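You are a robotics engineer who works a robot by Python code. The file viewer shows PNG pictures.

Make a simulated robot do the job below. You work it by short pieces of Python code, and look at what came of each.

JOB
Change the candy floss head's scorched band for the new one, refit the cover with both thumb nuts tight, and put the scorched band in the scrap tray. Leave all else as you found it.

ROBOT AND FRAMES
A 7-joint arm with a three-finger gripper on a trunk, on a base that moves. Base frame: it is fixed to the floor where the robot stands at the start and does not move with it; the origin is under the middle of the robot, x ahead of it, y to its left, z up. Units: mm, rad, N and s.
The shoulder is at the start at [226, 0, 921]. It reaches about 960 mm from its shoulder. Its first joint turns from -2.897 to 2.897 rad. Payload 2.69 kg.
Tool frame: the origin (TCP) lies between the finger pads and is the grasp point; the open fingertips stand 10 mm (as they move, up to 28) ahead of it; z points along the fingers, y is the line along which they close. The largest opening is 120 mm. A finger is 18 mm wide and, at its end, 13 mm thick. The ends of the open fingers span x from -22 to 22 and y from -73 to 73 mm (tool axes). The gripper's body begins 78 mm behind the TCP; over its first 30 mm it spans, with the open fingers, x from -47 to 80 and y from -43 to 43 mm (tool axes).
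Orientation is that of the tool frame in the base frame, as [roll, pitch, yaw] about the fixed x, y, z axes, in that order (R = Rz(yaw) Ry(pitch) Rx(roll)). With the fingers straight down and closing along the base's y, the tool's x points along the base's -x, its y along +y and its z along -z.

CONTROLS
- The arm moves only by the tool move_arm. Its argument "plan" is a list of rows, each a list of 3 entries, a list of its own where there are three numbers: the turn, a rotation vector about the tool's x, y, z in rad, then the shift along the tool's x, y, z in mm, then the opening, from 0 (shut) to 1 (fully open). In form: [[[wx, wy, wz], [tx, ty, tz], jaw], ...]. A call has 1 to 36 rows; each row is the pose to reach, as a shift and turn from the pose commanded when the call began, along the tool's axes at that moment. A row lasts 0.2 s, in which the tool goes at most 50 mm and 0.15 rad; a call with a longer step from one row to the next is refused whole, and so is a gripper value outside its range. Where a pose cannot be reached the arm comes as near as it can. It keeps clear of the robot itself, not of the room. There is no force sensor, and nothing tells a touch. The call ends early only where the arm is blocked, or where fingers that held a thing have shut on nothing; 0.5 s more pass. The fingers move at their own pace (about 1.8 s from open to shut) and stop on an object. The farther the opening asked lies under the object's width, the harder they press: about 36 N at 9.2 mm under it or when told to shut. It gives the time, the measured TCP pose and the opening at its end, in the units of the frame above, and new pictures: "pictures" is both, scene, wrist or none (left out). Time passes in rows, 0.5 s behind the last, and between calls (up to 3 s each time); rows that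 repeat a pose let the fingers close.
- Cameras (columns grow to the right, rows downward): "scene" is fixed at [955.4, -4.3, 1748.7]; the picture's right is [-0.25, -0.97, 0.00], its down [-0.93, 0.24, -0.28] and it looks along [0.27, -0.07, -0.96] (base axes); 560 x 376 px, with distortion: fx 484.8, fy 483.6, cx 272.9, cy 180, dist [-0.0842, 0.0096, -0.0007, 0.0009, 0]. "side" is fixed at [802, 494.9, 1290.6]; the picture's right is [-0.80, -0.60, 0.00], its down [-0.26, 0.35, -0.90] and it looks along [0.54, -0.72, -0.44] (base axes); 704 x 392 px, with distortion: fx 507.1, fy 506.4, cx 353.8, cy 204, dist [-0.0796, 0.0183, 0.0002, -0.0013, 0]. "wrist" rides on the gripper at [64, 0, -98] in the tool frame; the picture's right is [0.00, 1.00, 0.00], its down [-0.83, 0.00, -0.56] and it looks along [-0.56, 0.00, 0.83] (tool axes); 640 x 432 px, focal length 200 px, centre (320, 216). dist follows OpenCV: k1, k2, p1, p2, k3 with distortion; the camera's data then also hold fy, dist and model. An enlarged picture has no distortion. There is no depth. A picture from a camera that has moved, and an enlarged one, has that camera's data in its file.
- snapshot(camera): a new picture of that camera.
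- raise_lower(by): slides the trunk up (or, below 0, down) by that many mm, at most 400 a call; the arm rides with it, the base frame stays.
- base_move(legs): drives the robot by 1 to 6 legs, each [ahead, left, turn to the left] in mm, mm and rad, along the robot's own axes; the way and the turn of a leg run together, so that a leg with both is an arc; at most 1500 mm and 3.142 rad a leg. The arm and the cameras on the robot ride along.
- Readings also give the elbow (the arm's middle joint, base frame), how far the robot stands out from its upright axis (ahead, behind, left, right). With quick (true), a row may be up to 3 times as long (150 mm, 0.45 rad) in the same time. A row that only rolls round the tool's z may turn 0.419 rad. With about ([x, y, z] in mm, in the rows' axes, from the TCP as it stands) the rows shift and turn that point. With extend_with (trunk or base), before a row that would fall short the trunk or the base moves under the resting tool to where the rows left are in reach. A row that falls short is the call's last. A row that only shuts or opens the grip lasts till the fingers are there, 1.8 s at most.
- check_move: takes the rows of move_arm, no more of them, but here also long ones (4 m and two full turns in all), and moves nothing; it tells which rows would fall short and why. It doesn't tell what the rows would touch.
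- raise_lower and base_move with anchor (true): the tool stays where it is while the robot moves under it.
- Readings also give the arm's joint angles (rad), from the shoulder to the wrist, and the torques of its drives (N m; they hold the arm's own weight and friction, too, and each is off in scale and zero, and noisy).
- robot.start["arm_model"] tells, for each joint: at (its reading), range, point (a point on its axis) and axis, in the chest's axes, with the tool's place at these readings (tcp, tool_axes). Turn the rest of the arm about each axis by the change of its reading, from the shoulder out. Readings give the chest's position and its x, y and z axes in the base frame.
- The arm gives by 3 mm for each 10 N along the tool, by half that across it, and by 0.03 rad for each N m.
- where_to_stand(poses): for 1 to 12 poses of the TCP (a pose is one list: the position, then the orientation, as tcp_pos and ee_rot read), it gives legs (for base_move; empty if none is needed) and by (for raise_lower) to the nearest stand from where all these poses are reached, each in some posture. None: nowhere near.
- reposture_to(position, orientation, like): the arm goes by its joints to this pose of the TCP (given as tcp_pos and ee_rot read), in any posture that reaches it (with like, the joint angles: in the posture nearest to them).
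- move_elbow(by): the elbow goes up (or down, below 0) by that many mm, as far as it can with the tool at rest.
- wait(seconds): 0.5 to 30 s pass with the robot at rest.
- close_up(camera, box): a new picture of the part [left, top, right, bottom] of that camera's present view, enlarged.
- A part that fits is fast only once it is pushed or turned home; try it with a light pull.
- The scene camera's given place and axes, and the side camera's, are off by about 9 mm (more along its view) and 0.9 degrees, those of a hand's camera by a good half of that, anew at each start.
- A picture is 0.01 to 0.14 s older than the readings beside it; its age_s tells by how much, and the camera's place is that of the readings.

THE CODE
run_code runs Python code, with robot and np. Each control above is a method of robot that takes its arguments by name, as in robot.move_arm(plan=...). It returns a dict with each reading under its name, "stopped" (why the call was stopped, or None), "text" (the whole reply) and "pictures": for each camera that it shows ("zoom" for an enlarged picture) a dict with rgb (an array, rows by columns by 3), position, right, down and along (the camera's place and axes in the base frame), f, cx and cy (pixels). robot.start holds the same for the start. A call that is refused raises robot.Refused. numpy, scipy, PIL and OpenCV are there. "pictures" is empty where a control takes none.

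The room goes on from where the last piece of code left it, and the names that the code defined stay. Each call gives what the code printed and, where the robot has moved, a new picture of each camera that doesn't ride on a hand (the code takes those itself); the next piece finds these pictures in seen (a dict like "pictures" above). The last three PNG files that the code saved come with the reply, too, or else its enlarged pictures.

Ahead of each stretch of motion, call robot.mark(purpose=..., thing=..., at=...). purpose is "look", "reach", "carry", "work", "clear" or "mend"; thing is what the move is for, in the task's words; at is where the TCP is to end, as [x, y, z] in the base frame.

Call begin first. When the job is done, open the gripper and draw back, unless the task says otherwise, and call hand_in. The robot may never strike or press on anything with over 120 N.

Request:
begin()

```text
The code runs in /workdir/runs/start0.
time_s: 0.0
tcp_pos: [370.9, -331.8, 1029.5]
ee_rot: [-3.141, -0.001, -3.142]
width: 120.2
joint angles: [0.098, 2.014, 0.93, 1.813, 0.923, 2.005, 0.934]
joint torques: [-0.11, 14.25, -12.26, -4.6, -0.1, 0.04, 0.21]
elbow: [535.8, -59.0, 1093.5]
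trunk travel left (down, up): [-498.0, 115.0]
robot x, y, heading: [0.9, -0.1, 0.003]
stands out: [613.0, 306.0, 306.0, 413.0]
chest position: [126.1, 0.5, 920.3]
chest axes: [[1.0, 0.0, 0.0], [0.0, 1.0, 0.0], [0.0, 0.0, 1.0]]
at 0 s; pictures: scene, side
```

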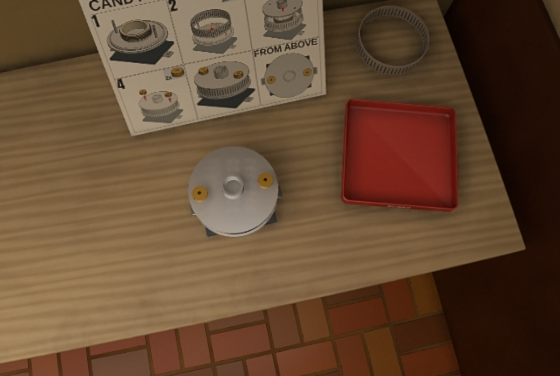

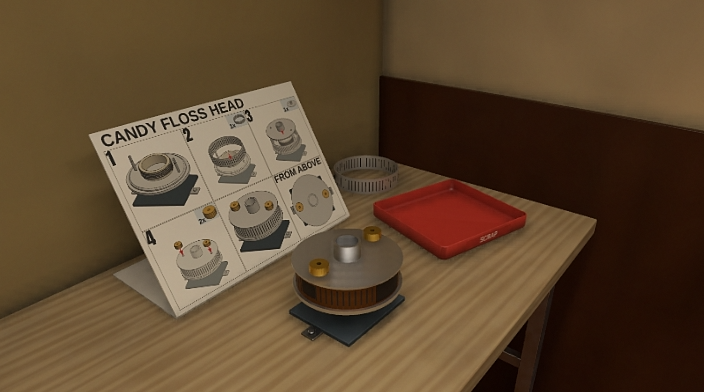

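```python
from PIL import Image
print(robot.start['text'])
print(robot.start['arm_model'])
for k,v in robot.start['pictures'].items(): print(k,{a:b for a,b in v.items() if a!='rgb'})
def save(p,name):
    Image.fromarray(np.asarray(p['rgb']).astype(np.uint8)).save(name)
def zoom(cam,box,name=None):
    r=robot.close_up(camera=cam,box=box); p=r['pictures']['zoom']
    if name: save(p,name)
    return p
z1=zoom('side',[80,70,360,330],'a.png')
z2=zoom('side',[275,210,425,355],'b.png')
z3=zoom('scene',[175,135,295,250],'c.png')
print({a:b for a,b in z1.items() if a!='rgb'}, z1['rgb'].shape)
```

```text
time_s: 0.0
tcp_pos: [370.9, -331.8, 1029.5]
ee_rot: [-3.141, -0.001, -3.142]
width: 120.2
joint angles: [0.098, 2.014, 0.93, 1.813, 0.923, 2.005, 0.934]
joint torques: [-0.11, 14.25, -12.26, -4.6, -0.1, 0.04, 0.21]
elbow: [535.8, -59.0, 1093.5]
trunk travel left (down, up): [-498.0, 115.0]
robot x, y, heading: [0.9, -0.1, 0.003]
stands out: [613.0, 306.0, 306.0, 413.0]
chest position: [126.1, 0.5, 920.3]
chest axes: [[1.0, 0.0, 0.0], [0.0, 1.0, 0.0], [0.0, 0.0, 1.0]]
{'at': [0.09809, 2.01463, 0.92974, 1.8134, 0.92363, 2.00503, 0.9334], 'range': [[-2.86234, 2.86234], [-1.15192, 2.16421], [-2.56563, 2.56563], [0.03491, 2.56563], [-2.86234, 2.86234], [-2.00713, 2.00713], [-3.00197, 3.00197]], 'point': [[100.0, 0.0, 100.0], [100.0, 0.0, 0.0], [197.1, -9.5, 46.4], [411.8, -59.1, 173.7], [377.5, -152.6, 241.5], [245.2, -331.0, 344.5], [245.2, -331.0, 274.5]], 'axis': [[0.0, 0.0, -1.0], [-0.0979, -0.9952, 0.0], [0.8987, -0.0884, 0.4295], [0.284, -0.6289, -0.7238], [-0.5402, -0.7286, 0.4211], [0.8032, -0.5957, -0.0002], [-0.0004, -0.0002, -1.0]], 'slides': [False, False, False, False, False, False, False], 'tcp': [245.1, -331.0, 109.1], 'tool_axes': [[-1.0, 0.0007, 0.0004], [0.0007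, 1.0, -0.0002], [-0.0004, -0.0002, -1.0]]}
scene {'position': array([ 955.4,   -4.3, 1748.7]), 'right': array([-0.2492, -0.9685,  0.    ]), 'down': array([-0.9308,  0.2395, -0.2763]), 'along': array([ 0.2676, -0.0688, -0.9611]), 'f': 484.8, 'cx': 272.9, 'cy': 180.0, 'fy': 483.6, 'dist': array([-0.0842,  0.0096, -0.0007,  0.0009,  0.    ]), 'model': 'radial', 'age_s': 0.066}
wrist {'position': array([ 308.4, -332. , 1131.4]), 'right': array([-0.0048,  1.    , -0.0011]), 'down': array([0.8316, 0.0046, 0.5555]), 'along': array([ 0.5555,  0.0018, -0.8316]), 'f': 199.9, 'cx': 320.0, 'cy': 216.0, 'age_s': 0.029}
side {'position': array([ 802. ,  494.9, 1290.6]), 'right': array([-0.7974, -0.6034,  0.    ]), 'down': array([-0.264 ,  0.3489, -0.8992]), 'along': array([ 0.5426, -0.7171, -0.4375]), 'f': 507.1, 'cx': 353.8, 'cy': 204.0, 'fy': 506.4, 'dist': array([-0.0796,  0.0183,  0.0002, -0.0013,  0.    ]), 'model': 'radial', 'age_s': 0.063}
{'position': array([ 802. ,  494.9, 1290.6]), 'right': array([-0.7974, -0.6034,  0.    ]), 'down': array([-0.264 ,  0.3489, -0.8992]), 'along': array([ 0.5426, -0.7171, -0.4375]), 'f': 740.5, 'cx': 552.5, 'cy': 201.3, 'age_s': 0.063} (390, 704, 3)
at 0 s; pictures: a.png, b.png, c.png
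```

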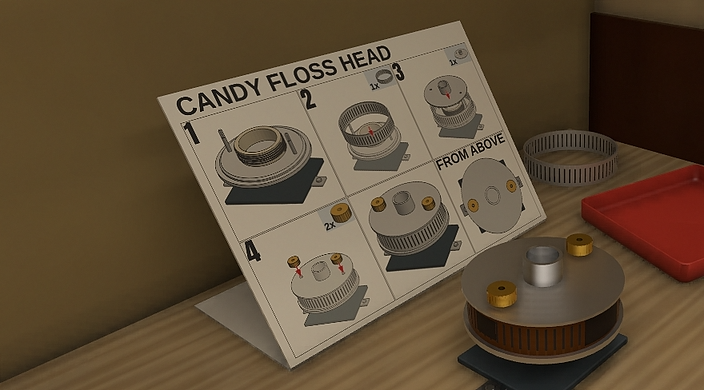

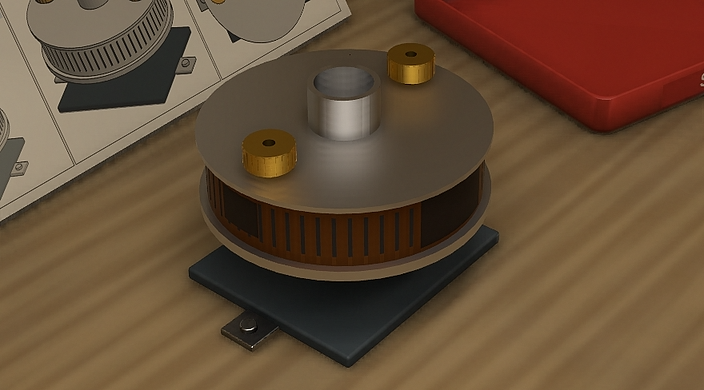

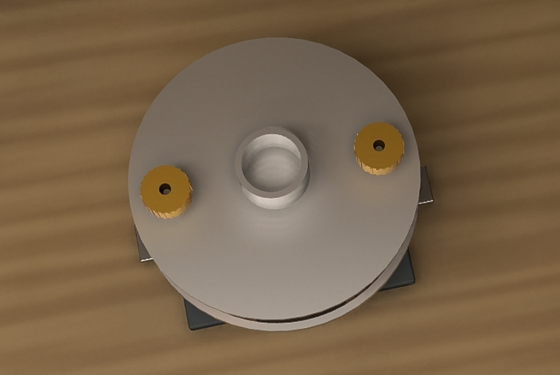

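```python
z=zoom('side',[105,125,215,215],'a.png')
z=zoom('side',[185,95,320,195],'b.png')
z=zoom('scene',[90,0,210,75],'c.png')
```

```text
at 0 s; pictures: a.png, b.png, c.png
```

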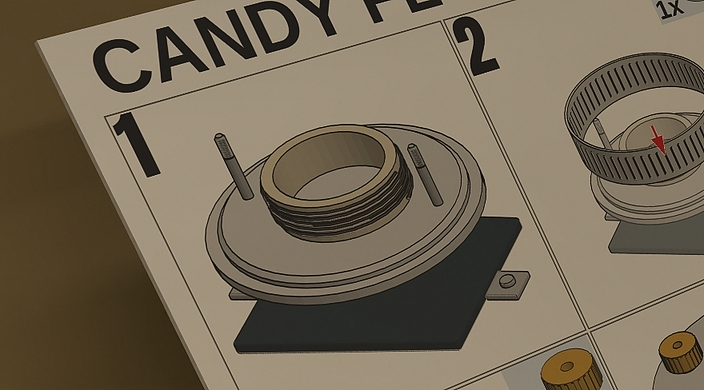

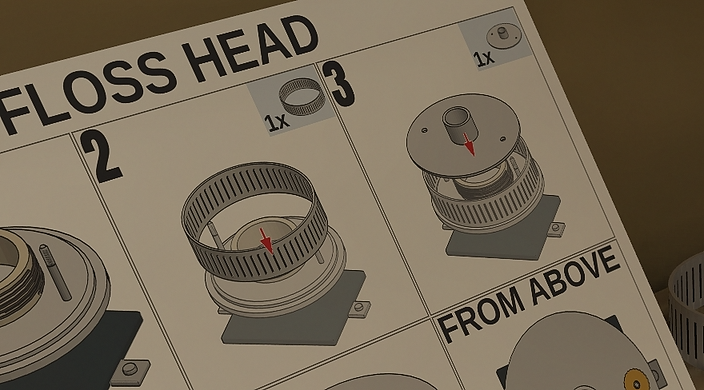

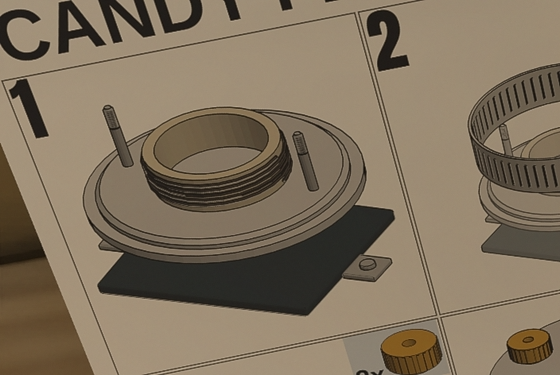

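```python
z=zoom('scene',[170,0,330,110],'a.png')
z=zoom('scene',[340,0,450,85],'b.png')
z=zoom('side',[320,145,420,205],'c.png')
```

```text
at 0 s; pictures: a.png, b.png, c.png
```

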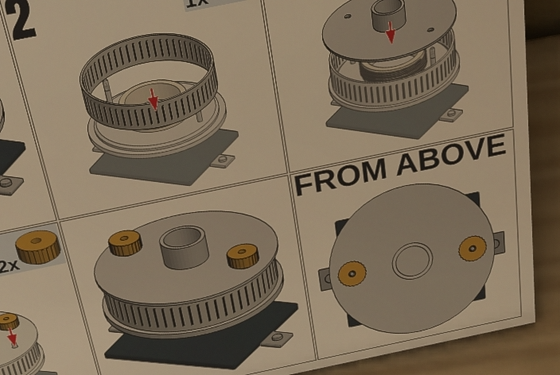

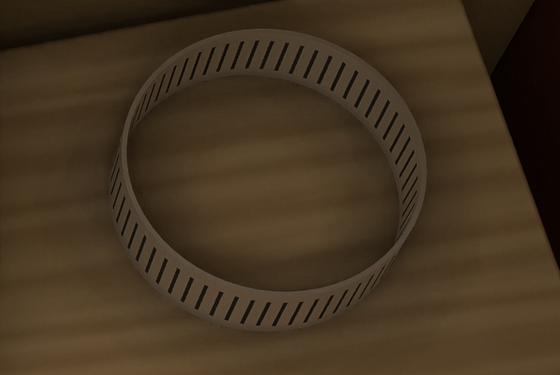

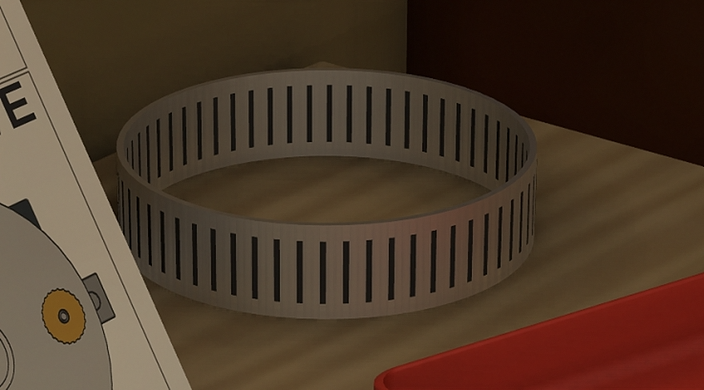

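```python
import cv2
from scipy.spatial.transform import Rotation as Rot
from scipy.optimize import least_squares
np.set_printoptions(precision=3,suppress=True,linewidth=160)
def Kmat(p): return np.array([[p['f'],0,p['cx']],[0,p.get('fy',p['f']),p['cy']],[0,0,1.]])
def ray(p,u,v):
    if 'dist' in p and p['dist'] is not None:
        x,y=cv2.undistortPoints(np.array([[[u,v]]],float),Kmat(p),np.array(p['dist'],float))[0,0]
    else: x,y=(u-p['cx'])/p['f'],(v-p['cy'])/p.get('fy',p['f'])
    d=np.array(p['right'])*x+np.array(p['down'])*y+np.array(p['along'])
    return np.array(p['position'],float),d/np.linalg.norm(d)
def proj(p,X):
    X=np.atleast_2d(X)-np.array(p['position'])
    c=np.stack([X@p['right'],X@p['down'],X@p['along']],1)
    if 'dist' in p and p['dist'] is not None:
        return cv2.projectPoints(c,np.zeros(3),np.zeros(3),Kmat(p),np.array(p['dist'],float))[0][:,0]
    return np.stack([c[:,0]/c[:,2]*p['f']+p['cx'],c[:,1]/c[:,2]*p.get('fy',p['f'])+p['cy']],1)
def tri(*obs):
    A=np.zeros((3,3));b=np.zeros(3);rs=[]
    for p,u,v in obs:
        o,d=ray(p,u,v);M=np.eye(3)-np.outer(d,d);A+=M;b+=M@o;rs.append((o,M))
    X=np.linalg.solve(A,b)
    return X,[round(float(np.linalg.norm(M@(X-o))),2) for o,M in rs]
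def onz(p,u,v,z):
    o,d=ray(p,u,v);return o+d*(z-o[2])/d[2]
print('nutL',tri((z2,268.5,143),(z3,165,189)))
print('nutR',tri((z2,411,54),(z3,378.5,145.5)))
print('neck',tri((z2,344,80),(z3,271,161.5)))
print('plate corner near-left',tri((z2,349,358),(z3,190,328)))
print('plate corner near-right',tri((z2,499,232),(z3,415,281)))
S=robot.start['pictures']['scene'];D=robot.start['pictures']['side']
print('table corner',tri((S,525,248),(D,596,220)))
zt1=zoom('scene',[330,85,470,225],'a.png')
zt2=zoom('side',[365,170,535,270],'b.png')
save(robot.start['pictures']['wrist'],'c.png')
```

```text
nutL (array([1190.728,   65.764,  922.365]), [4.29, 4.29])
nutR (array([1185.775,  -52.039,  922.982]), [3.89, 3.89])
neck (array([1188.547,    6.501,  932.297]), [4.29, 4.29])
plate corner near-left (array([1131.692,   77.766,  823.369]), [4.94, 4.94])
plate corner near-right (array([1126.477,  -57.987,  823.356]), [4.15, 4.15])
table corner (array([ 952.63 , -516.402,  818.202]), [3.41, 3.41])
at 0 s; pictures: a.png, b.png, c.png
```

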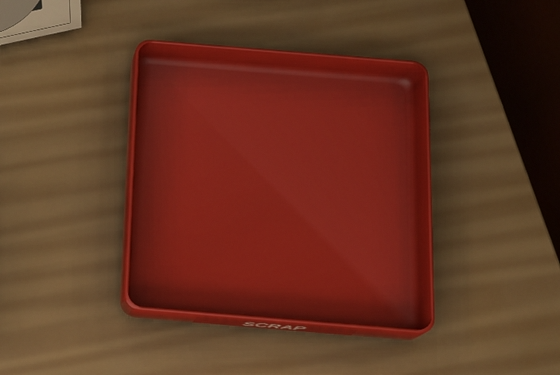

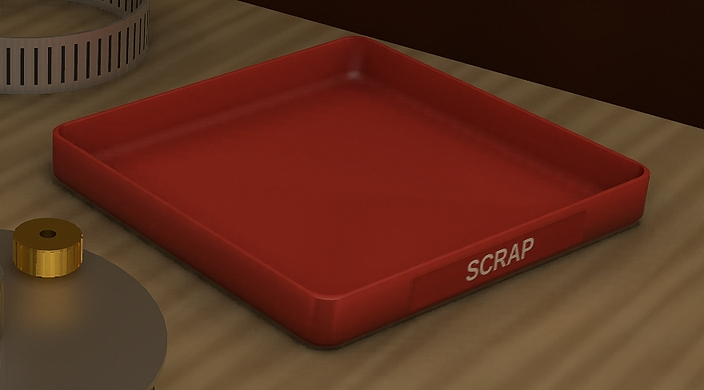

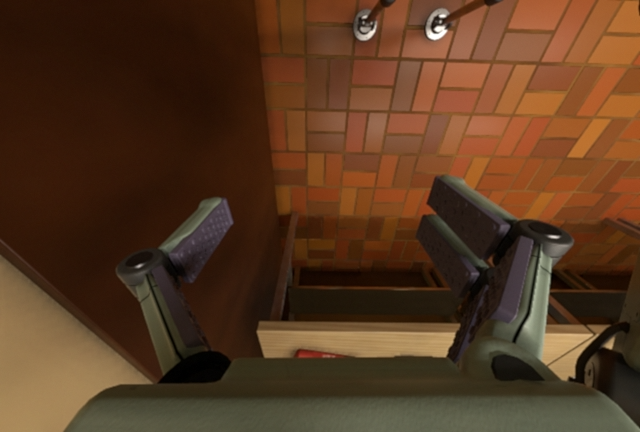

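```python
print('tray', tri((zt1,137,43),(zt2,55,127)), tri((zt1,427,64),(zt2,357,37)), tri((zt1,432,329),(zt2,648,169)), tri((zt1,129,306),(zt2,322,298)))
zb1=zoom('scene',[340,0,450,85]);zb2=zoom('side',[320,145,420,205])
print('band top centre',tri((zb1,274,160),(zb2,328,146)))
for uv in [(0,362),(300,293),(525,248),(440,0),(0,72),(90,54),(330,10),(131,135),(326,95)]:
    print(uv,onz(S,*uv,818))
print('card',tri((S,131,135),(D,177,317)),tri((S,326,95),(D,349,217)))
for uv in [(89,134),(291,82)]:
    o,d=ray(D,*uv)
    for y in (170,-220): print(uv,o+d*(y-o[1])/d[1])
print(onz(D,113,273,818),onz(D,0,320,818),onz(D,381,157,818))
W=robot.start['pictures']['wrist']
print(onz(W,255,0,0),onz(W,278,240,0))
print(robot.where_to_stand(poses=[[1188,65,910,-3.1416,0,-3.1416],[1188,-52,1050,-3.1416,0,-3.1416],[1400,-400,840,-3.1416,0,-3.1416],[1130,-330,850,-3.1416,0,-3.1416],[1150,260,840,-3.1416,0,-3.1416]])['text'])
```

```text
tray (array([1327.696, -259.264,  848.476]), [5.21, 5.21]) (array([1259.009, -470.489,  844.31 ]), [2.97, 2.97]) (array([1061.34 , -398.895,  847.879]), [2.51, 2.51]) (array([1132.867, -192.519,  845.672]), [2.33, 2.33])
band top centre (array([1448.677, -401.693,  849.903]), [4.35, 4.35])
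(0, 362) [997.434 512.893 818.   ]
(300, 293) [987.115 -64.991 818.   ]
(525, 248) [ 955.957 -515.668  818.   ]
(440, 0) [1535.421 -548.31   818.   ]
(0, 72) [1605.837  451.707  818.   ]
(90, 54) [1595.164  247.337  818.   ]
(330, 10) [1568.745 -294.538  818.   ]
(131, 135) [1381.805  189.468  818.   ]
(326, 95) [1367.836 -226.064  818.   ]
card (array([1374.356,  183.964,  818.875]), [7.94, 7.94]) (array([1365.241, -227.859,  816.49 ]), [3.43, 3.43])
(89, 134) [1536.192  170.    1063.795]
(89, 134) [2417.494 -220.     791.545]
(291, 82) [1117.618  170.    1192.381]
(291, 82) [1496.477 -220.    1074.481]
[1551.18   177.752  818.   ] [1569.093  352.111  818.   ] [1502.054 -549.143  818.   ]
[  38.476 -591.504    0.   ] [1279.524 -639.387    0.   ]
legs: [[675.0, -150.0, 0.0]]
by: 0.0
at 0 s; pictures: scene, side, 013_zoom.png, 014_zoom.png
```

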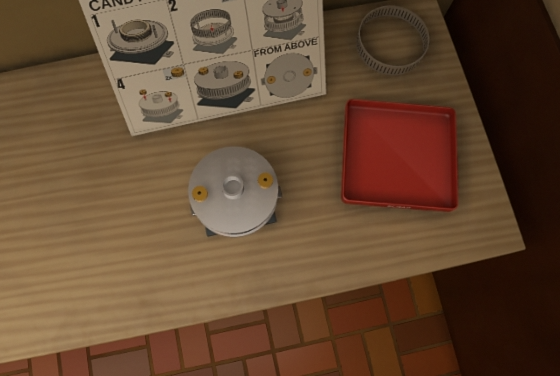

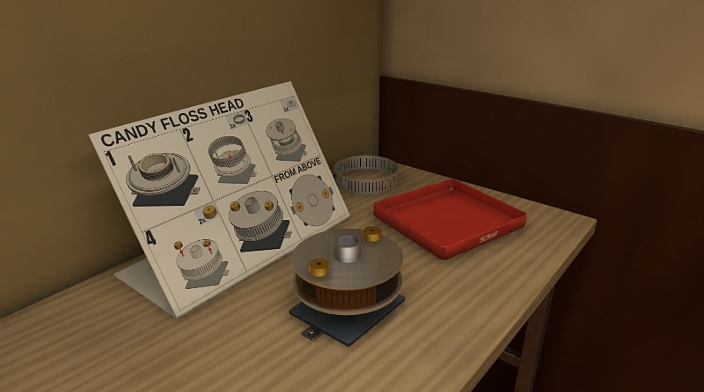

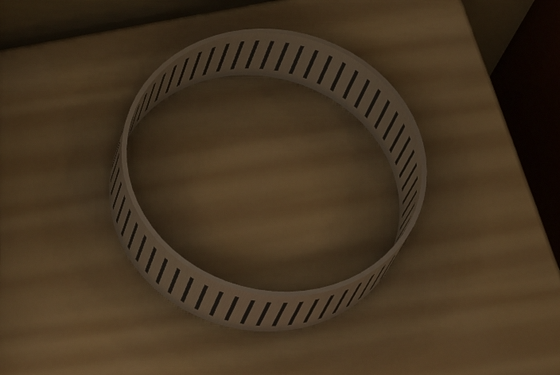

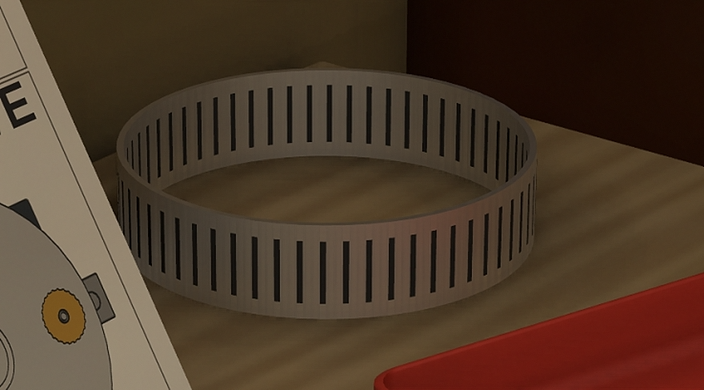

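```python
AM=robot.start['arm_model']
q0=np.array(AM['at']);PT=np.array(AM['point']);AX=np.array(AM['axis']);RG=np.array(AM['range'])
def fk(q,full=False):
    R=np.eye(3);t=np.zeros(3);pts=[]
    for i in range(7):
        pts.append(R@PT[i]+t)
        Ri=Rot.from_rotvec(AX[i]/np.linalg.norm(AX[i])*(q[i]-q0[i])).as_matrix()
        t=t+R@(PT[i]-Ri@PT[i]);R=R@Ri
    p=R@np.array(AM['tcp'])+t;Rt=R@np.array(AM['tool_axes']).T
    return (p,Rt,np.array(pts)) if full else (p,Rt)
def Rd(a): # fingers down; a = turn about +z from the start orientation
    return Rot.from_euler('z',a).as_matrix()@np.diag([-1.,1,-1])
def ik(p,R,qs,chest,w=0.5):
    def f(q):
        pp,RR=fk(q)
        return np.r_[pp+chest-p,300*Rot.from_matrix(RR@R.T).as_rotvec(),w*(q-qs)]
    s=least_squares(f,np.clip(qs,RG[:,0]+1e-3,RG[:,1]-1e-3),bounds=(RG[:,0],RG[:,1]))
    return s.x,np.linalg.norm(s.fun[:6])
for ch in ([126+600,-80,920],[126+600,-80,1020]):
  ch=np.array(ch,float);q=q0.copy()
  for p in ([1188,65,980],[1188,65,935],[1188,-52,935],[1188,6,1030],[1080,-60,848],[1170,230,850],[1140,-300,870],[1380,-380,860],[1380,-380,980]):
    q,e=ik(np.array(p),Rd(0),q,ch);print(p,q,round(e,1),fk(q,True)[2][3]+ch)
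def circfit(p,uvs,z):
    P=np.array([onz(p,u,v,z)[:2] for u,v in uvs])
    s=least_squares(lambda c:np.linalg.norm(P-c[:2],axis=1)-c[2],[*P.mean(0),20])
    return s.x,np.abs(s.fun).max()
for z in (905,908,911):
  print(z,circfit(z3,[(129,180),(275,37),(421,180),(275,319)],z),circfit(z2,[(195,128),(345,50),(493,128),(345,209)],z))
print(circfit(z3,[(140,189),(165,165),(191,189),(165,213)],922),circfit(z3,[(235,162),(271,126),(308,162),(271,197)],932))
print(circfit(zb1,[(121,150),(265,28),(427,180),(280,292)],852),circfit(zb2,[(117,146),(328,69),(538,146),(328,225)],852))
```

```text
[1188, 65, 980] [-1.369  1.879  0.984  1.852  1.067  2.007  2.451] 0.0 [ 922.368  244.412 1047.883]
[1188, 65, 935] [-1.392  1.811  1.04   1.946  1.123  1.95   2.434] 0.0 [ 917.398  254.494 1023.169]
[1188, -52, 935] [-1.199  1.919  1.064  2.026  1.018  1.834  2.149] 0.0 [ 975.499  218.656 1059.061]
[1188, 6, 1030] [-1.273  2.019  0.949  1.781  0.942  2.007  2.344] 0.0 [ 945.892  213.349 1094.516]
[1080, -60, 848] [-1.413  1.829  1.048  2.473  1.     1.67   1.983] 0.0 [ 910.039  254.578 1028.989]
[1170, 230, 850] [-1.67   1.732  1.262  1.842  1.325  1.82   2.913] 0.0 [824.476 275.225 988.53 ]
[1140, -300, 870] [-0.598  2.164  1.357  2.078  0.954  1.453  1.634] 0.0 [1088.571   57.319 1127.565]
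[1380, -380, 860] [-0.063  1.95   1.674  1.079  1.188  1.661  2.128] 0.0 [1163.36   -93.981 1049.909]
[1380, -380, 980] [0.081 2.076 1.65  0.75  1.16  1.882 2.266] 0.0 [1138.601 -140.778 1091.667]
[1188, 65, 980] [-1.355  1.616  1.049  2.043  1.272  2.007  2.375] 0.0 [ 932.781  263.992 1053.918]
[1188, 65, 935] [-1.381  1.547  1.128  2.105  1.356  1.961  2.38 ] 0.0 [ 925.368  267.803 1026.501]
[1188, -52, 935] [-1.151  1.621  1.153  2.188  1.278  1.877  2.048] 0.0 [1001.684  234.606 1052.274]
[1188, 6, 1030] [-1.234  1.74   0.984  2.009  1.133  2.007  2.217] 0.0 [ 969.86   242.215 1099.783]
[1080, -60, 848] [-1.461  2.164  1.47   2.566  1.13   1.14   2.108] 7.6 [ 893.481  210.863 1224.274]
[1170, 230, 850] [-1.704  1.978  1.684  1.931  1.22   1.332  2.98 ] 0.0 [ 816.651  253.967 1158.787]
[1140, -300, 870] [-0.53   2.164  1.624  2.189  1.091  1.203  1.59 ] 0.0 [1102.252   41.036 1219.795]
[1380, -380, 860] [-0.084  1.887  1.831  1.197  1.18   1.456  2.093] 0.0 [1172.689  -84.95  1123.274]
[1380, -380, 980] [-0.042  2.02   1.752  1.042  1.095  1.65   2.164] 0.0 [1154.209 -101.02  1170.731]
905 (array([1192.59 ,    8.438,   81.167]), np.float64(0.015637747658686862)) (array([1185.361,    4.035,   80.124]), np.float64(0.13992813260959736))
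908 (array([1191.747,    8.392,   80.878]), np.float64(0.015582143757001177)) (array([1182.379,    7.854,   79.501]), np.float64(0.13883947579095945))
911 (array([1190.903,    8.347,   80.59 ]), np.float64(0.015526540015969204)) (array([1179.396,   11.673,   78.878]), np.float64(0.1377508221665522))
(array([1194.712,   67.737,   13.672]), np.float64(0.1920569318999501)) (array([1192.628,    8.253,   19.793]), np.float64(0.09595376162988956))
(array([1453.185, -399.665,   75.543]), np.float64(0.6244164404602373)) (array([1442.51 , -399.796,   75.42 ]), np.float64(0.1458462112931045))
at 0 s; pictures: none, as the robot has not moved
```

```python
def drawarm(p,q,ch,img,col):
    tp,R,pts=fk(q,True);pts=pts+ch;tp=tp+ch
    for a,b,r in [(pts[1],pts[3],55),(pts[3],pts[5],48),(pts[5],tp-R[:,2]*78,45)]:
        for s in np.linspace(0,1,12):
            X=a+(b-a)*s;d=(X-p['position'])@p['along']
            if d<50: continue
            uv=proj({k:v for k,v in p.items() if k!='dist'},X)[0]
            cv2.circle(img,(int(uv[0]),int(uv[1])),int(r*p['f']/d),col,1)
rows=[]
for bx,by in [(600,-80),(560,-180),(520,-200)]:
    ch=np.array([126+bx,by,920.]);q=q0.copy()
    i1=np.ascontiguousarray(D['rgb']).copy();i2=np.ascontiguousarray(S['rgb']).copy()
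    for p in ([1188,65,935],[1188,-52,935],[1140,-300,870],[1380,-380,860],[1380,-380,980],[1170,220,850],[1060,0,848]):
        q,e=ik(np.array(p),Rd(0),q,ch);print(bx,by,p,q,round(e,1),fk(q,True)[2][3]+ch)
        if p[0]==1188 and p[1]==65: drawarm(D,q,ch,i1,(0,255,0));drawarm(S,q,ch,i2,(0,255,0))
    rows.append(np.hstack([i1[:376],i2]))
Image.fromarray(np.vstack(rows)).save('a.png')
```

```text
600 -80 [1188, 65, 935] [-1.358  1.757  1.004  1.946  1.155  2.007  2.405] 0.0 [ 929.031  256.115 1005.412]
600 -80 [1188, -52, 935] [-1.165  1.863  1.034  2.026  1.048  1.889  2.114] 0.0 [ 987.886  220.062 1040.994]
600 -80 [1140, -300, 870] [-0.547  1.992  1.277  2.078  1.063  1.604  1.539] 0.0 [1120.583   60.006 1076.533]
600 -80 [1380, -380, 860] [-0.066  1.881  1.558  1.079  1.301  1.726  2.106] 0.0 [1170.295  -92.584 1030.389]
600 -80 [1380, -380, 980] [0.08  2.029 1.532 0.75  1.272 1.926 2.248] 0.0 [1144.411 -140.988 1080.556]
600 -80 [1170, 220, 850] [-1.617  1.603  1.159  1.866  1.411  1.953  2.855] 0.0 [841.831 280.502 945.904]
600 -80 [1060, 0, 848] [-1.627  1.749  1.012  2.493  1.011  1.746  2.175] 0.0 [ 835.983  272.135 1002.372]
560 -180 [1188, 65, 935] [-1.395  1.777  1.096  1.68   1.289  2.007  2.745] 0.0 [ 877.838  158.305 1009.437]
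560 -180 [1188, -52, 935] [-1.276  1.833  1.093  1.846  1.163  1.936  2.431] 0.0 [ 915.795  139.621 1028.991]
560 -180 [1140, -300, 870] [-0.833  1.94   1.236  2.107  1.084  1.649  1.784] 0.0 [1033.832   42.845 1060.722]
560 -180 [1380, -380, 860] [-0.248  1.864  1.524  1.099  1.328  1.743  2.262] 0.0 [1128.373 -129.769 1025.55 ]
560 -180 [1380, -380, 980] [-0.107  2.018  1.494  0.779  1.295  1.935  2.401] 0.0 [1111.392 -180.458 1078.124]
560 -180 [1170, 220, 850] [-1.529  1.589  1.163  1.585  1.571  1.972  3.002] 35.0 [833.528 178.048 940.646]
560 -180 [1060, 0, 848] [-1.678  1.597  1.071  2.275  1.21   1.927  2.472] 0.0 [778.264 180.731 946.391]
520 -200 [1188, 65, 935] [-1.303  1.787  1.137  1.509  1.361  2.007  2.841] 0.0 [ 869.093  127.61  1011.668]
520 -200 [1188, -52, 935] [-1.202  1.819  1.129  1.696  1.245  1.961  2.526] 0.0 [ 900.375  110.498 1023.164]
520 -200 [1140, -300, 870] [-0.825  1.873  1.249  2.006  1.157  1.72   1.88 ] 0.0 [1001.563   27.263 1037.993]
520 -200 [1380, -380, 860] [-0.177  1.832  1.514  0.876  1.403  1.78   2.418] 0.0 [1094.094 -173.603 1014.959]
520 -200 [1380, -380, 980] [0.105 1.995 1.556 0.313 1.446 1.978 2.695] 0.0 [1068.348 -269.485 1068.817]
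520 -200 [1170, 220, 850] [-1.46   1.649  1.235  1.47   1.571  1.893  3.002] 52.2 [818.811 152.156 959.596]
520 -200 [1060, 0, 848] [-1.621  1.638  1.135  2.143  1.265  1.894  2.554] 0.0 [760.009 159.371 959.236]
at 0 s; pictures: a.png
```

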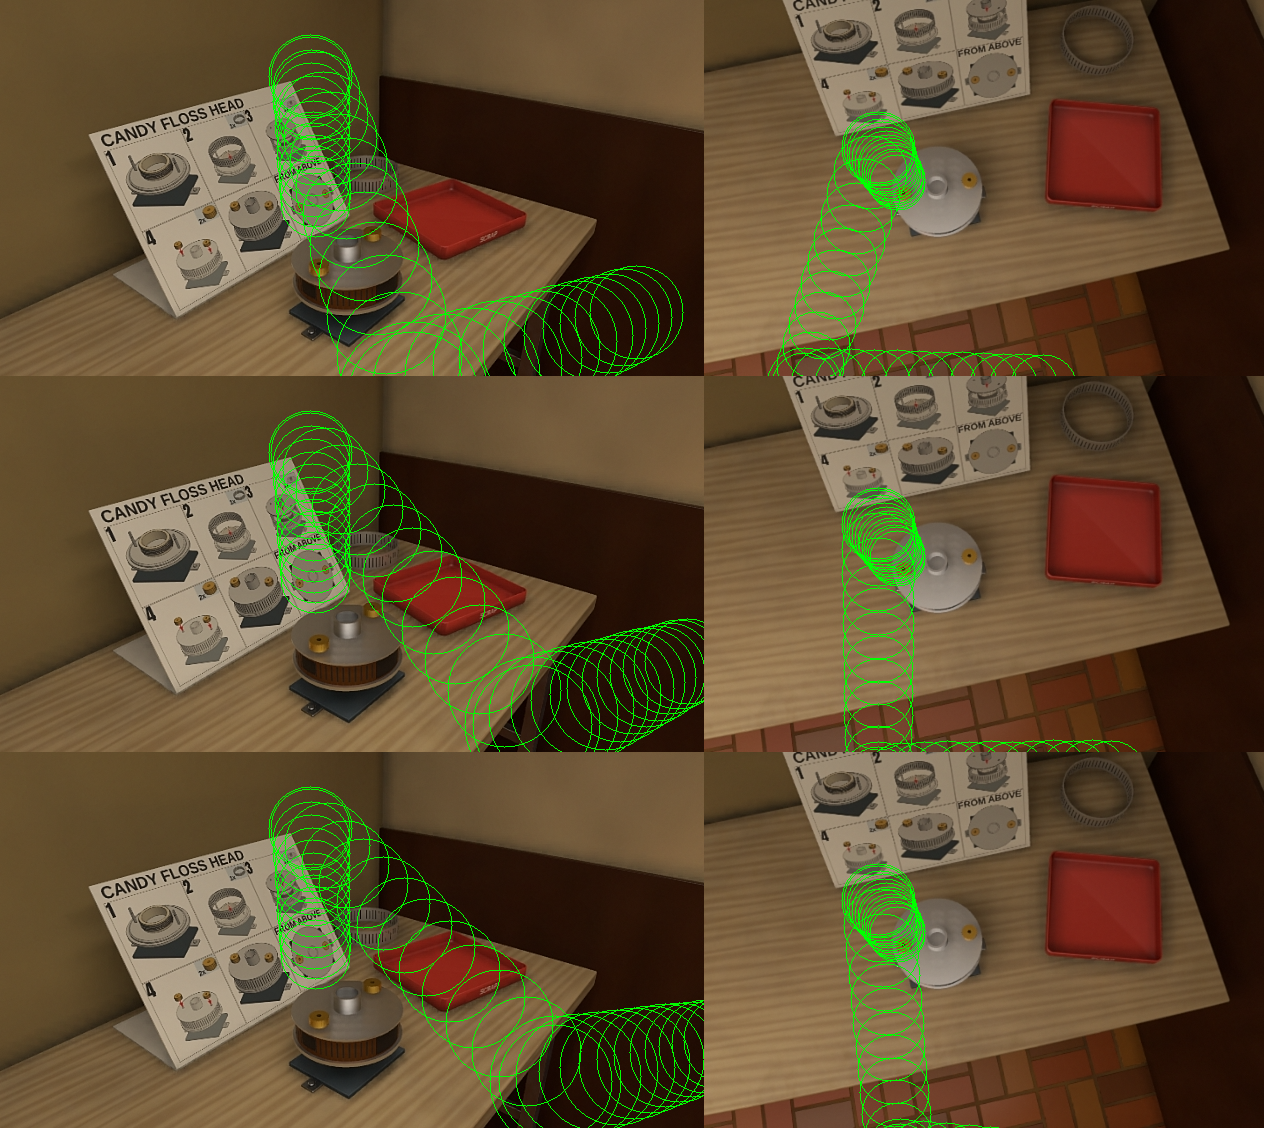

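```python
print(onz(S,433,272,0),onz(S,463,375,0))
print(onz(W,365,25,0),onz(W,438,25,0))
z=zoom('wrist',[320,0,540,140],'a.png')
z=zoom('wrist',[230,190,640,380],'b.png')
z=zoom('side',[460,230,640,392],'c.png')
```

```text
[ 964.054 -601.222    0.   ] [ 599.912 -588.693    0.   ]
[ 108.995 -147.241    0.   ] [107.599 155.832   0.   ]
at 0 s; pictures: a.png, b.png, c.png
```

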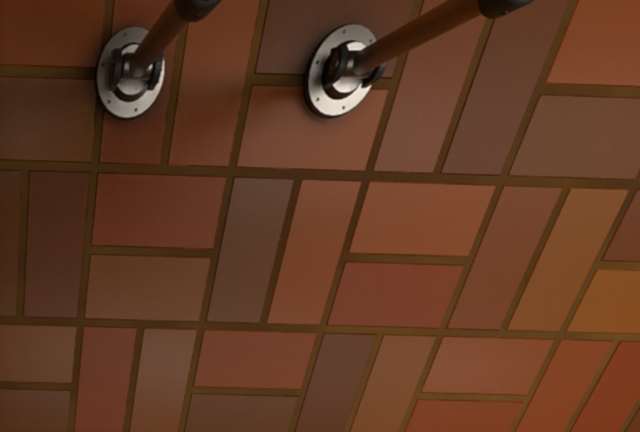

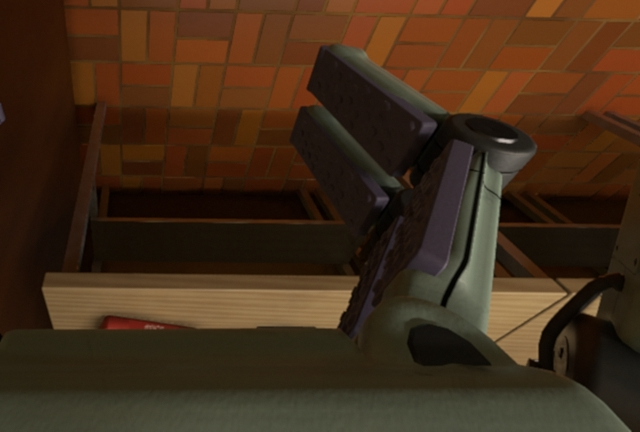

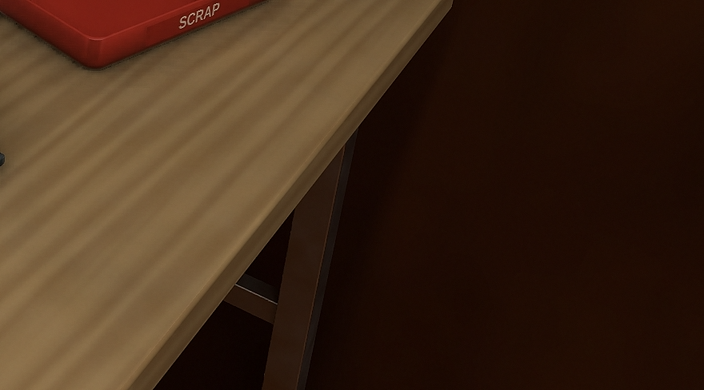

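```python
class St: pass
st=St();st.p=np.array(robot.start['tcp_pos'],float);st.R=Rd(0);st.a=0.;st.w=120.;st.last=robot.start;st.tilt=np.zeros(3)
def Rof(r): return Rot.from_euler('xyz',r['ee_rot']).as_matrix()
def Rat(a,tilt): return Rot.from_rotvec(tilt).as_matrix()@Rd(a)
def rep(r):
    st.last=r
    e=Rot.from_matrix(Rof(r)@st.R.T).as_rotvec()
    print('t',r['time_s'],'tcp',np.array(r['tcp_pos']),'err',np.array(r['tcp_pos'])-st.p,'rot err',e.round(4).tolist(),'w',r['width'],'stopped',r['stopped'])
    print('   q',np.array(r['joint angles']),'tau',np.array(r['joint torques']),'elbow',r['elbow'],'chest',r['chest position'])
def rows_of(poses):
    return [[Rot.from_matrix(st.R.T@R).as_rotvec().tolist(),(st.R.T@(np.array(p)-st.p)).tolist(),float(np.clip(w/120,0,1))] for p,R,w in poses]
def run(seq,pictures='none',check=False):
    # seq: list of (p,a,w[,tilt])
    poses=[(s[0],Rat(s[1],s[3] if len(s)>3 else st.tilt),s[2]) for s in seq]
    rows=rows_of(poses)
    for row,s in zip(rows,seq):   # keep rotation vectors continuous past half a turn
        v=np.array(row[0]);n=np.linalg.norm(v);want=-(s[1]-st.a)
        if n>1e-6 and abs(want)>2.5:
            v2=v*(1-2*np.pi/n)
            if abs(v2[2]-want)<abs(v[2]-want): row[0]=v2.tolist()
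    if check: return robot.check_move(plan=rows)['text']
    r=robot.move_arm(plan=rows) if pictures=='none' else robot.move_arm(plan=rows,pictures=pictures)
    st.p=np.array(seq[-1][0],float);st.a=seq[-1][1];st.w=seq[-1][2];st.R=poses[-1][1]
    if len(seq[-1])>3: st.tilt=np.array(seq[-1][3],float)
    rep(r)
    if r['stopped'] or 'short' in r['text']: print(r['text'])
    return r
def path(pts,a=None,w=None,step=40,astep=0.14,rnd=25,ease=True,tilt=None,afrac=(0,1),wfrac=(0,1)):
    P=[st.p.copy()]+[np.array(x,float) for x in pts]
    Q=[P[0]]
    for i in range(1,len(P)-1):
        d0=P[i]-P[i-1];d1=P[i+1]-P[i];r=min(rnd,np.linalg.norm(d0)/2,np.linalg.norm(d1)/2)
        A=P[i]-d0/np.linalg.norm(d0)*r;B=P[i]+d1/np.linalg.norm(d1)*r
        for t in np.linspace(0,1,9): Q.append((1-t)**2*A+2*t*(1-t)*P[i]+t*t*B)
    Q.append(P[-1]);Q=np.array(Q);s=np.r_[0,np.cumsum(np.linalg.norm(np.diff(Q,axis=0),axis=1))]
    a=st.a if a is None else a;w=st.w if w is None else w;tilt=st.tilt if tilt is None else np.array(tilt,float)
    fr=lambda t,f:np.clip((t-f[0])/(f[1]-f[0]),0,1)
    for n in range(1,200):
        t=np.linspace(0,1,n+1);u=(0.5*t+0.5*(3*t**2-2*t**3)) if ease else t
        if np.diff(u).max()*s[-1]<=step and np.diff(fr(t,afrac)).max()*abs(a-st.a)<=astep: break
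    return [(np.array([np.interp(ui*s[-1],s,Q[:,k]) for k in range(3)]),st.a+(a-st.a)*fr(ti,afrac),w if ti>wfrac[0] else st.w,st.tilt+(tilt-st.tilt)*ti) for ui,ti in zip(u[1:],t[1:])]
seq=path([[520,-150,1030],[530,110,1020]],w=38,rnd=100,step=48)
print(len(seq),run(seq,check=True))
robot.mark(purpose='reach',thing='left thumb nut',at=[1100,-60,1020])
r=run(seq)
print(r['text'])
```

```text
13 every row is in reach
t 3.1 tcp [ 530.4  110.1 1020.8] err [0.4 0.1 0.8] rot err [-0.0086, 0.001, -0.0026] w 38.0 stopped None
   q [-1.456  1.965  0.855  1.936  0.874  2.009  2.349] tau [  0.23  14.16 -11.45  -4.75   0.    -0.1    0.1 ] elbow [290.8, 318.1, 1082.6] chest [126.9, 0.6, 920.4]
time_s: 3.1
tcp_pos: [530.4, 110.1, 1020.8]
ee_rot: [-3.133, -0.001, 3.139]
width: 38.0
joint angles: [-1.456, 1.965, 0.855, 1.936, 0.874, 2.009, 2.349]
joint torques: [0.23, 14.16, -11.45, -4.75, 0.0, -0.1, 0.1]
elbow: [290.8, 318.1, 1082.6]
joints allow a turn about the tool's z of: [0.524, 0.0]
trunk travel left (down, up): [-498.0, 115.0]
robot x, y, heading: [0.9, -0.1, 0.003]
stands out: [583.0, 306.0, 392.0, 306.0]
chest position: [126.9, 0.6, 920.4]
chest axes: [[1.0, -0.0001, 0.0], [0.0001, 1.0, 0.0001], [0.0, -0.0001, 1.0]]
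at 3 s; pictures: scene, side
```

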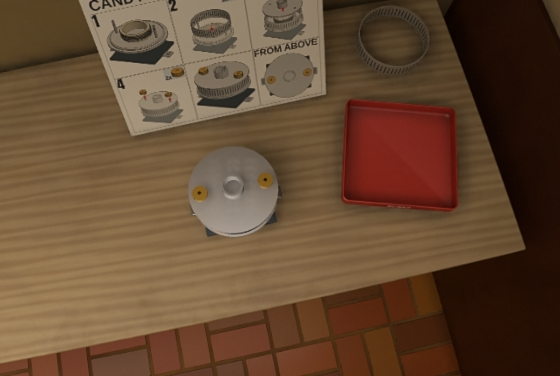

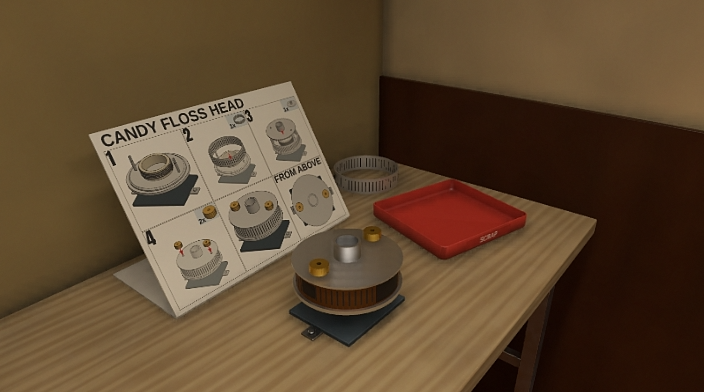

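```python
r0=st.last
r=robot.base_move(legs=[[570,-175,0]])
print(r['text'])
w=robot.snapshot(camera='wrist');print(w['text']);save(w['pictures']['wrist'],'a.png')
print({a:b for a,b in w['pictures']['wrist'].items() if a!='rgb'})
```

```text
time_s: 6.7
tcp_pos: [1107.9, -57.5, 1021.1]
ee_rot: [-3.138, 0.0, -3.136]
width: 38.0
joint angles: [-1.454, 1.967, 0.855, 1.936, 0.876, 2.011, 2.347]
joint torques: [-0.63, 13.39, -12.08, -4.85, -0.06, -0.02, 0.18]
elbow: [864.3, 145.2, 1083.4]
trunk travel left (down, up): [-499.0, 115.0]
robot x, y, heading: [573.9, -168.8, 0.001]
stands out: [583.0, 306.0, 392.0, 306.0]
chest position: [702.8, -171.6, 921.3]
chest axes: [[1.0, 0.0057, -0.0002], [-0.0057, 1.0, 0.0], [0.0002, 0.0, 1.0]]
taken
{'position': array([1043.1,  -58.4, 1120.7]), 'right': array([-0.011,  1.   , -0.004]), 'down': array([0.832, 0.011, 0.555]), 'along': array([ 0.555,  0.003, -0.832]), 'f': 199.9, 'cx': 320.0, 'cy': 216.0, 'age_s': 0.03}
at 7 s; pictures: scene, side, a.png
```

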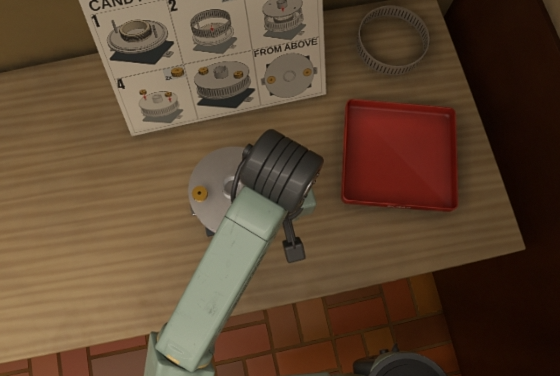

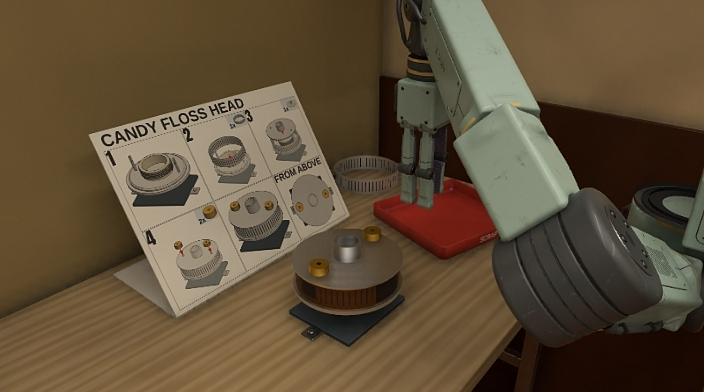

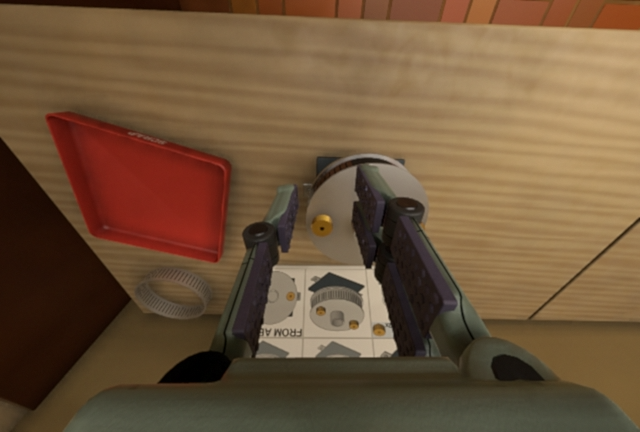

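```python
import time
st.p=np.array(r['tcp_pos'],float);st.a=0.0;st.R=Rd(0);st.last=r
def mosaic(cam,box,k=6):
    # sharp undistorted picture of box, k times enlarged
    Wd,Hd={'wrist':(640,432),'side':(704,392),'scene':(560,376)}[cam]
    tw,th=Wd/k,Hd/k
    nx=max(1,int(np.ceil((box[2]-box[0])/(tw*0.9))));ny=max(1,int(np.ceil((box[3]-box[1])/(th*0.9))))
    base=robot.snapshot(camera=cam)['pictures'][cam]
    f=base['f']*k;cx=(base['cx']-box[0])*k;cy=(base['cy']-box[1])*k
    out=np.zeros((int((box[3]-box[1])*k),int((box[2]-box[0])*k),3),np.uint8)
    for i in range(nx):
        for j in range(ny):
            u=box[0]+(i+.5)*(box[2]-box[0])/nx;v=box[1]+(j+.5)*(box[3]-box[1])/ny
            u=np.clip(u,tw/2,Wd-tw/2);v=np.clip(v,th/2,Hd-th/2)
            t=zoom(cam,[float(u-tw/2),float(v-th/2),float(u+tw/2),float(v+th/2)])
            s=f/t['f'];M=np.array([[s,0,cx-s*t['cx']],[0,s,cy-s*t['cy']]])
            im=cv2.warpAffine(np.asarray(t['rgb']).astype(np.uint8),M,out.shape[1::-1],flags=cv2.INTER_CUBIC,borderMode=cv2.BORDER_REPLICATE)
            m=cv2.warpAffine(np.ones(t['rgb'].shape[:2],np.uint8),M,out.shape[1::-1],flags=cv2.INTER_NEAREST)>0
            out[m]=im[m]
    return dict(rgb=out,position=base['position'],right=base['right'],down=base['down'],along=base['along'],f=f,cx=cx,cy=cy,cam=cam,tcp=np.array(st.last['tcp_pos']),R=Rof(st.last),cmd=st.p.copy(),Rc=st.R.copy(),q=np.array(st.last['joint angles']),t=st.last['time_s'],w=st.last['width'])
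V={}
t0=time.time()
V['w0']=mosaic('wrist',[200,135,440,365],5);save(V['w0'],'a.png')
V['d0']=mosaic('side',[280,110,470,350],5);save(V['d0'],'b.png')
V['w0b']=mosaic('wrist',[35,100,245,330],5);save(V['w0b'],'c.png')
print(time.time()-t0)
for i in range(3):
    p=robot.snapshot(camera='wrist')['pictures']['wrist'];print(p['position'],p['right'].tolist(),p['along'].tolist())
```

```text
20.867481470108032
[1043.1  -58.4 1120.7] [-0.011, 1.0, -0.0043] [0.5546, 0.0025, -0.8321]
[1043.1  -58.4 1120.7] [-0.011, 1.0, -0.0043] [0.5546, 0.0025, -0.8321]
[1043.1  -58.4 1120.7] [-0.011, 1.0, -0.0043] [0.5546, 0.0025, -0.8321]
at 7 s; pictures: a.png, b.png, c.png
```

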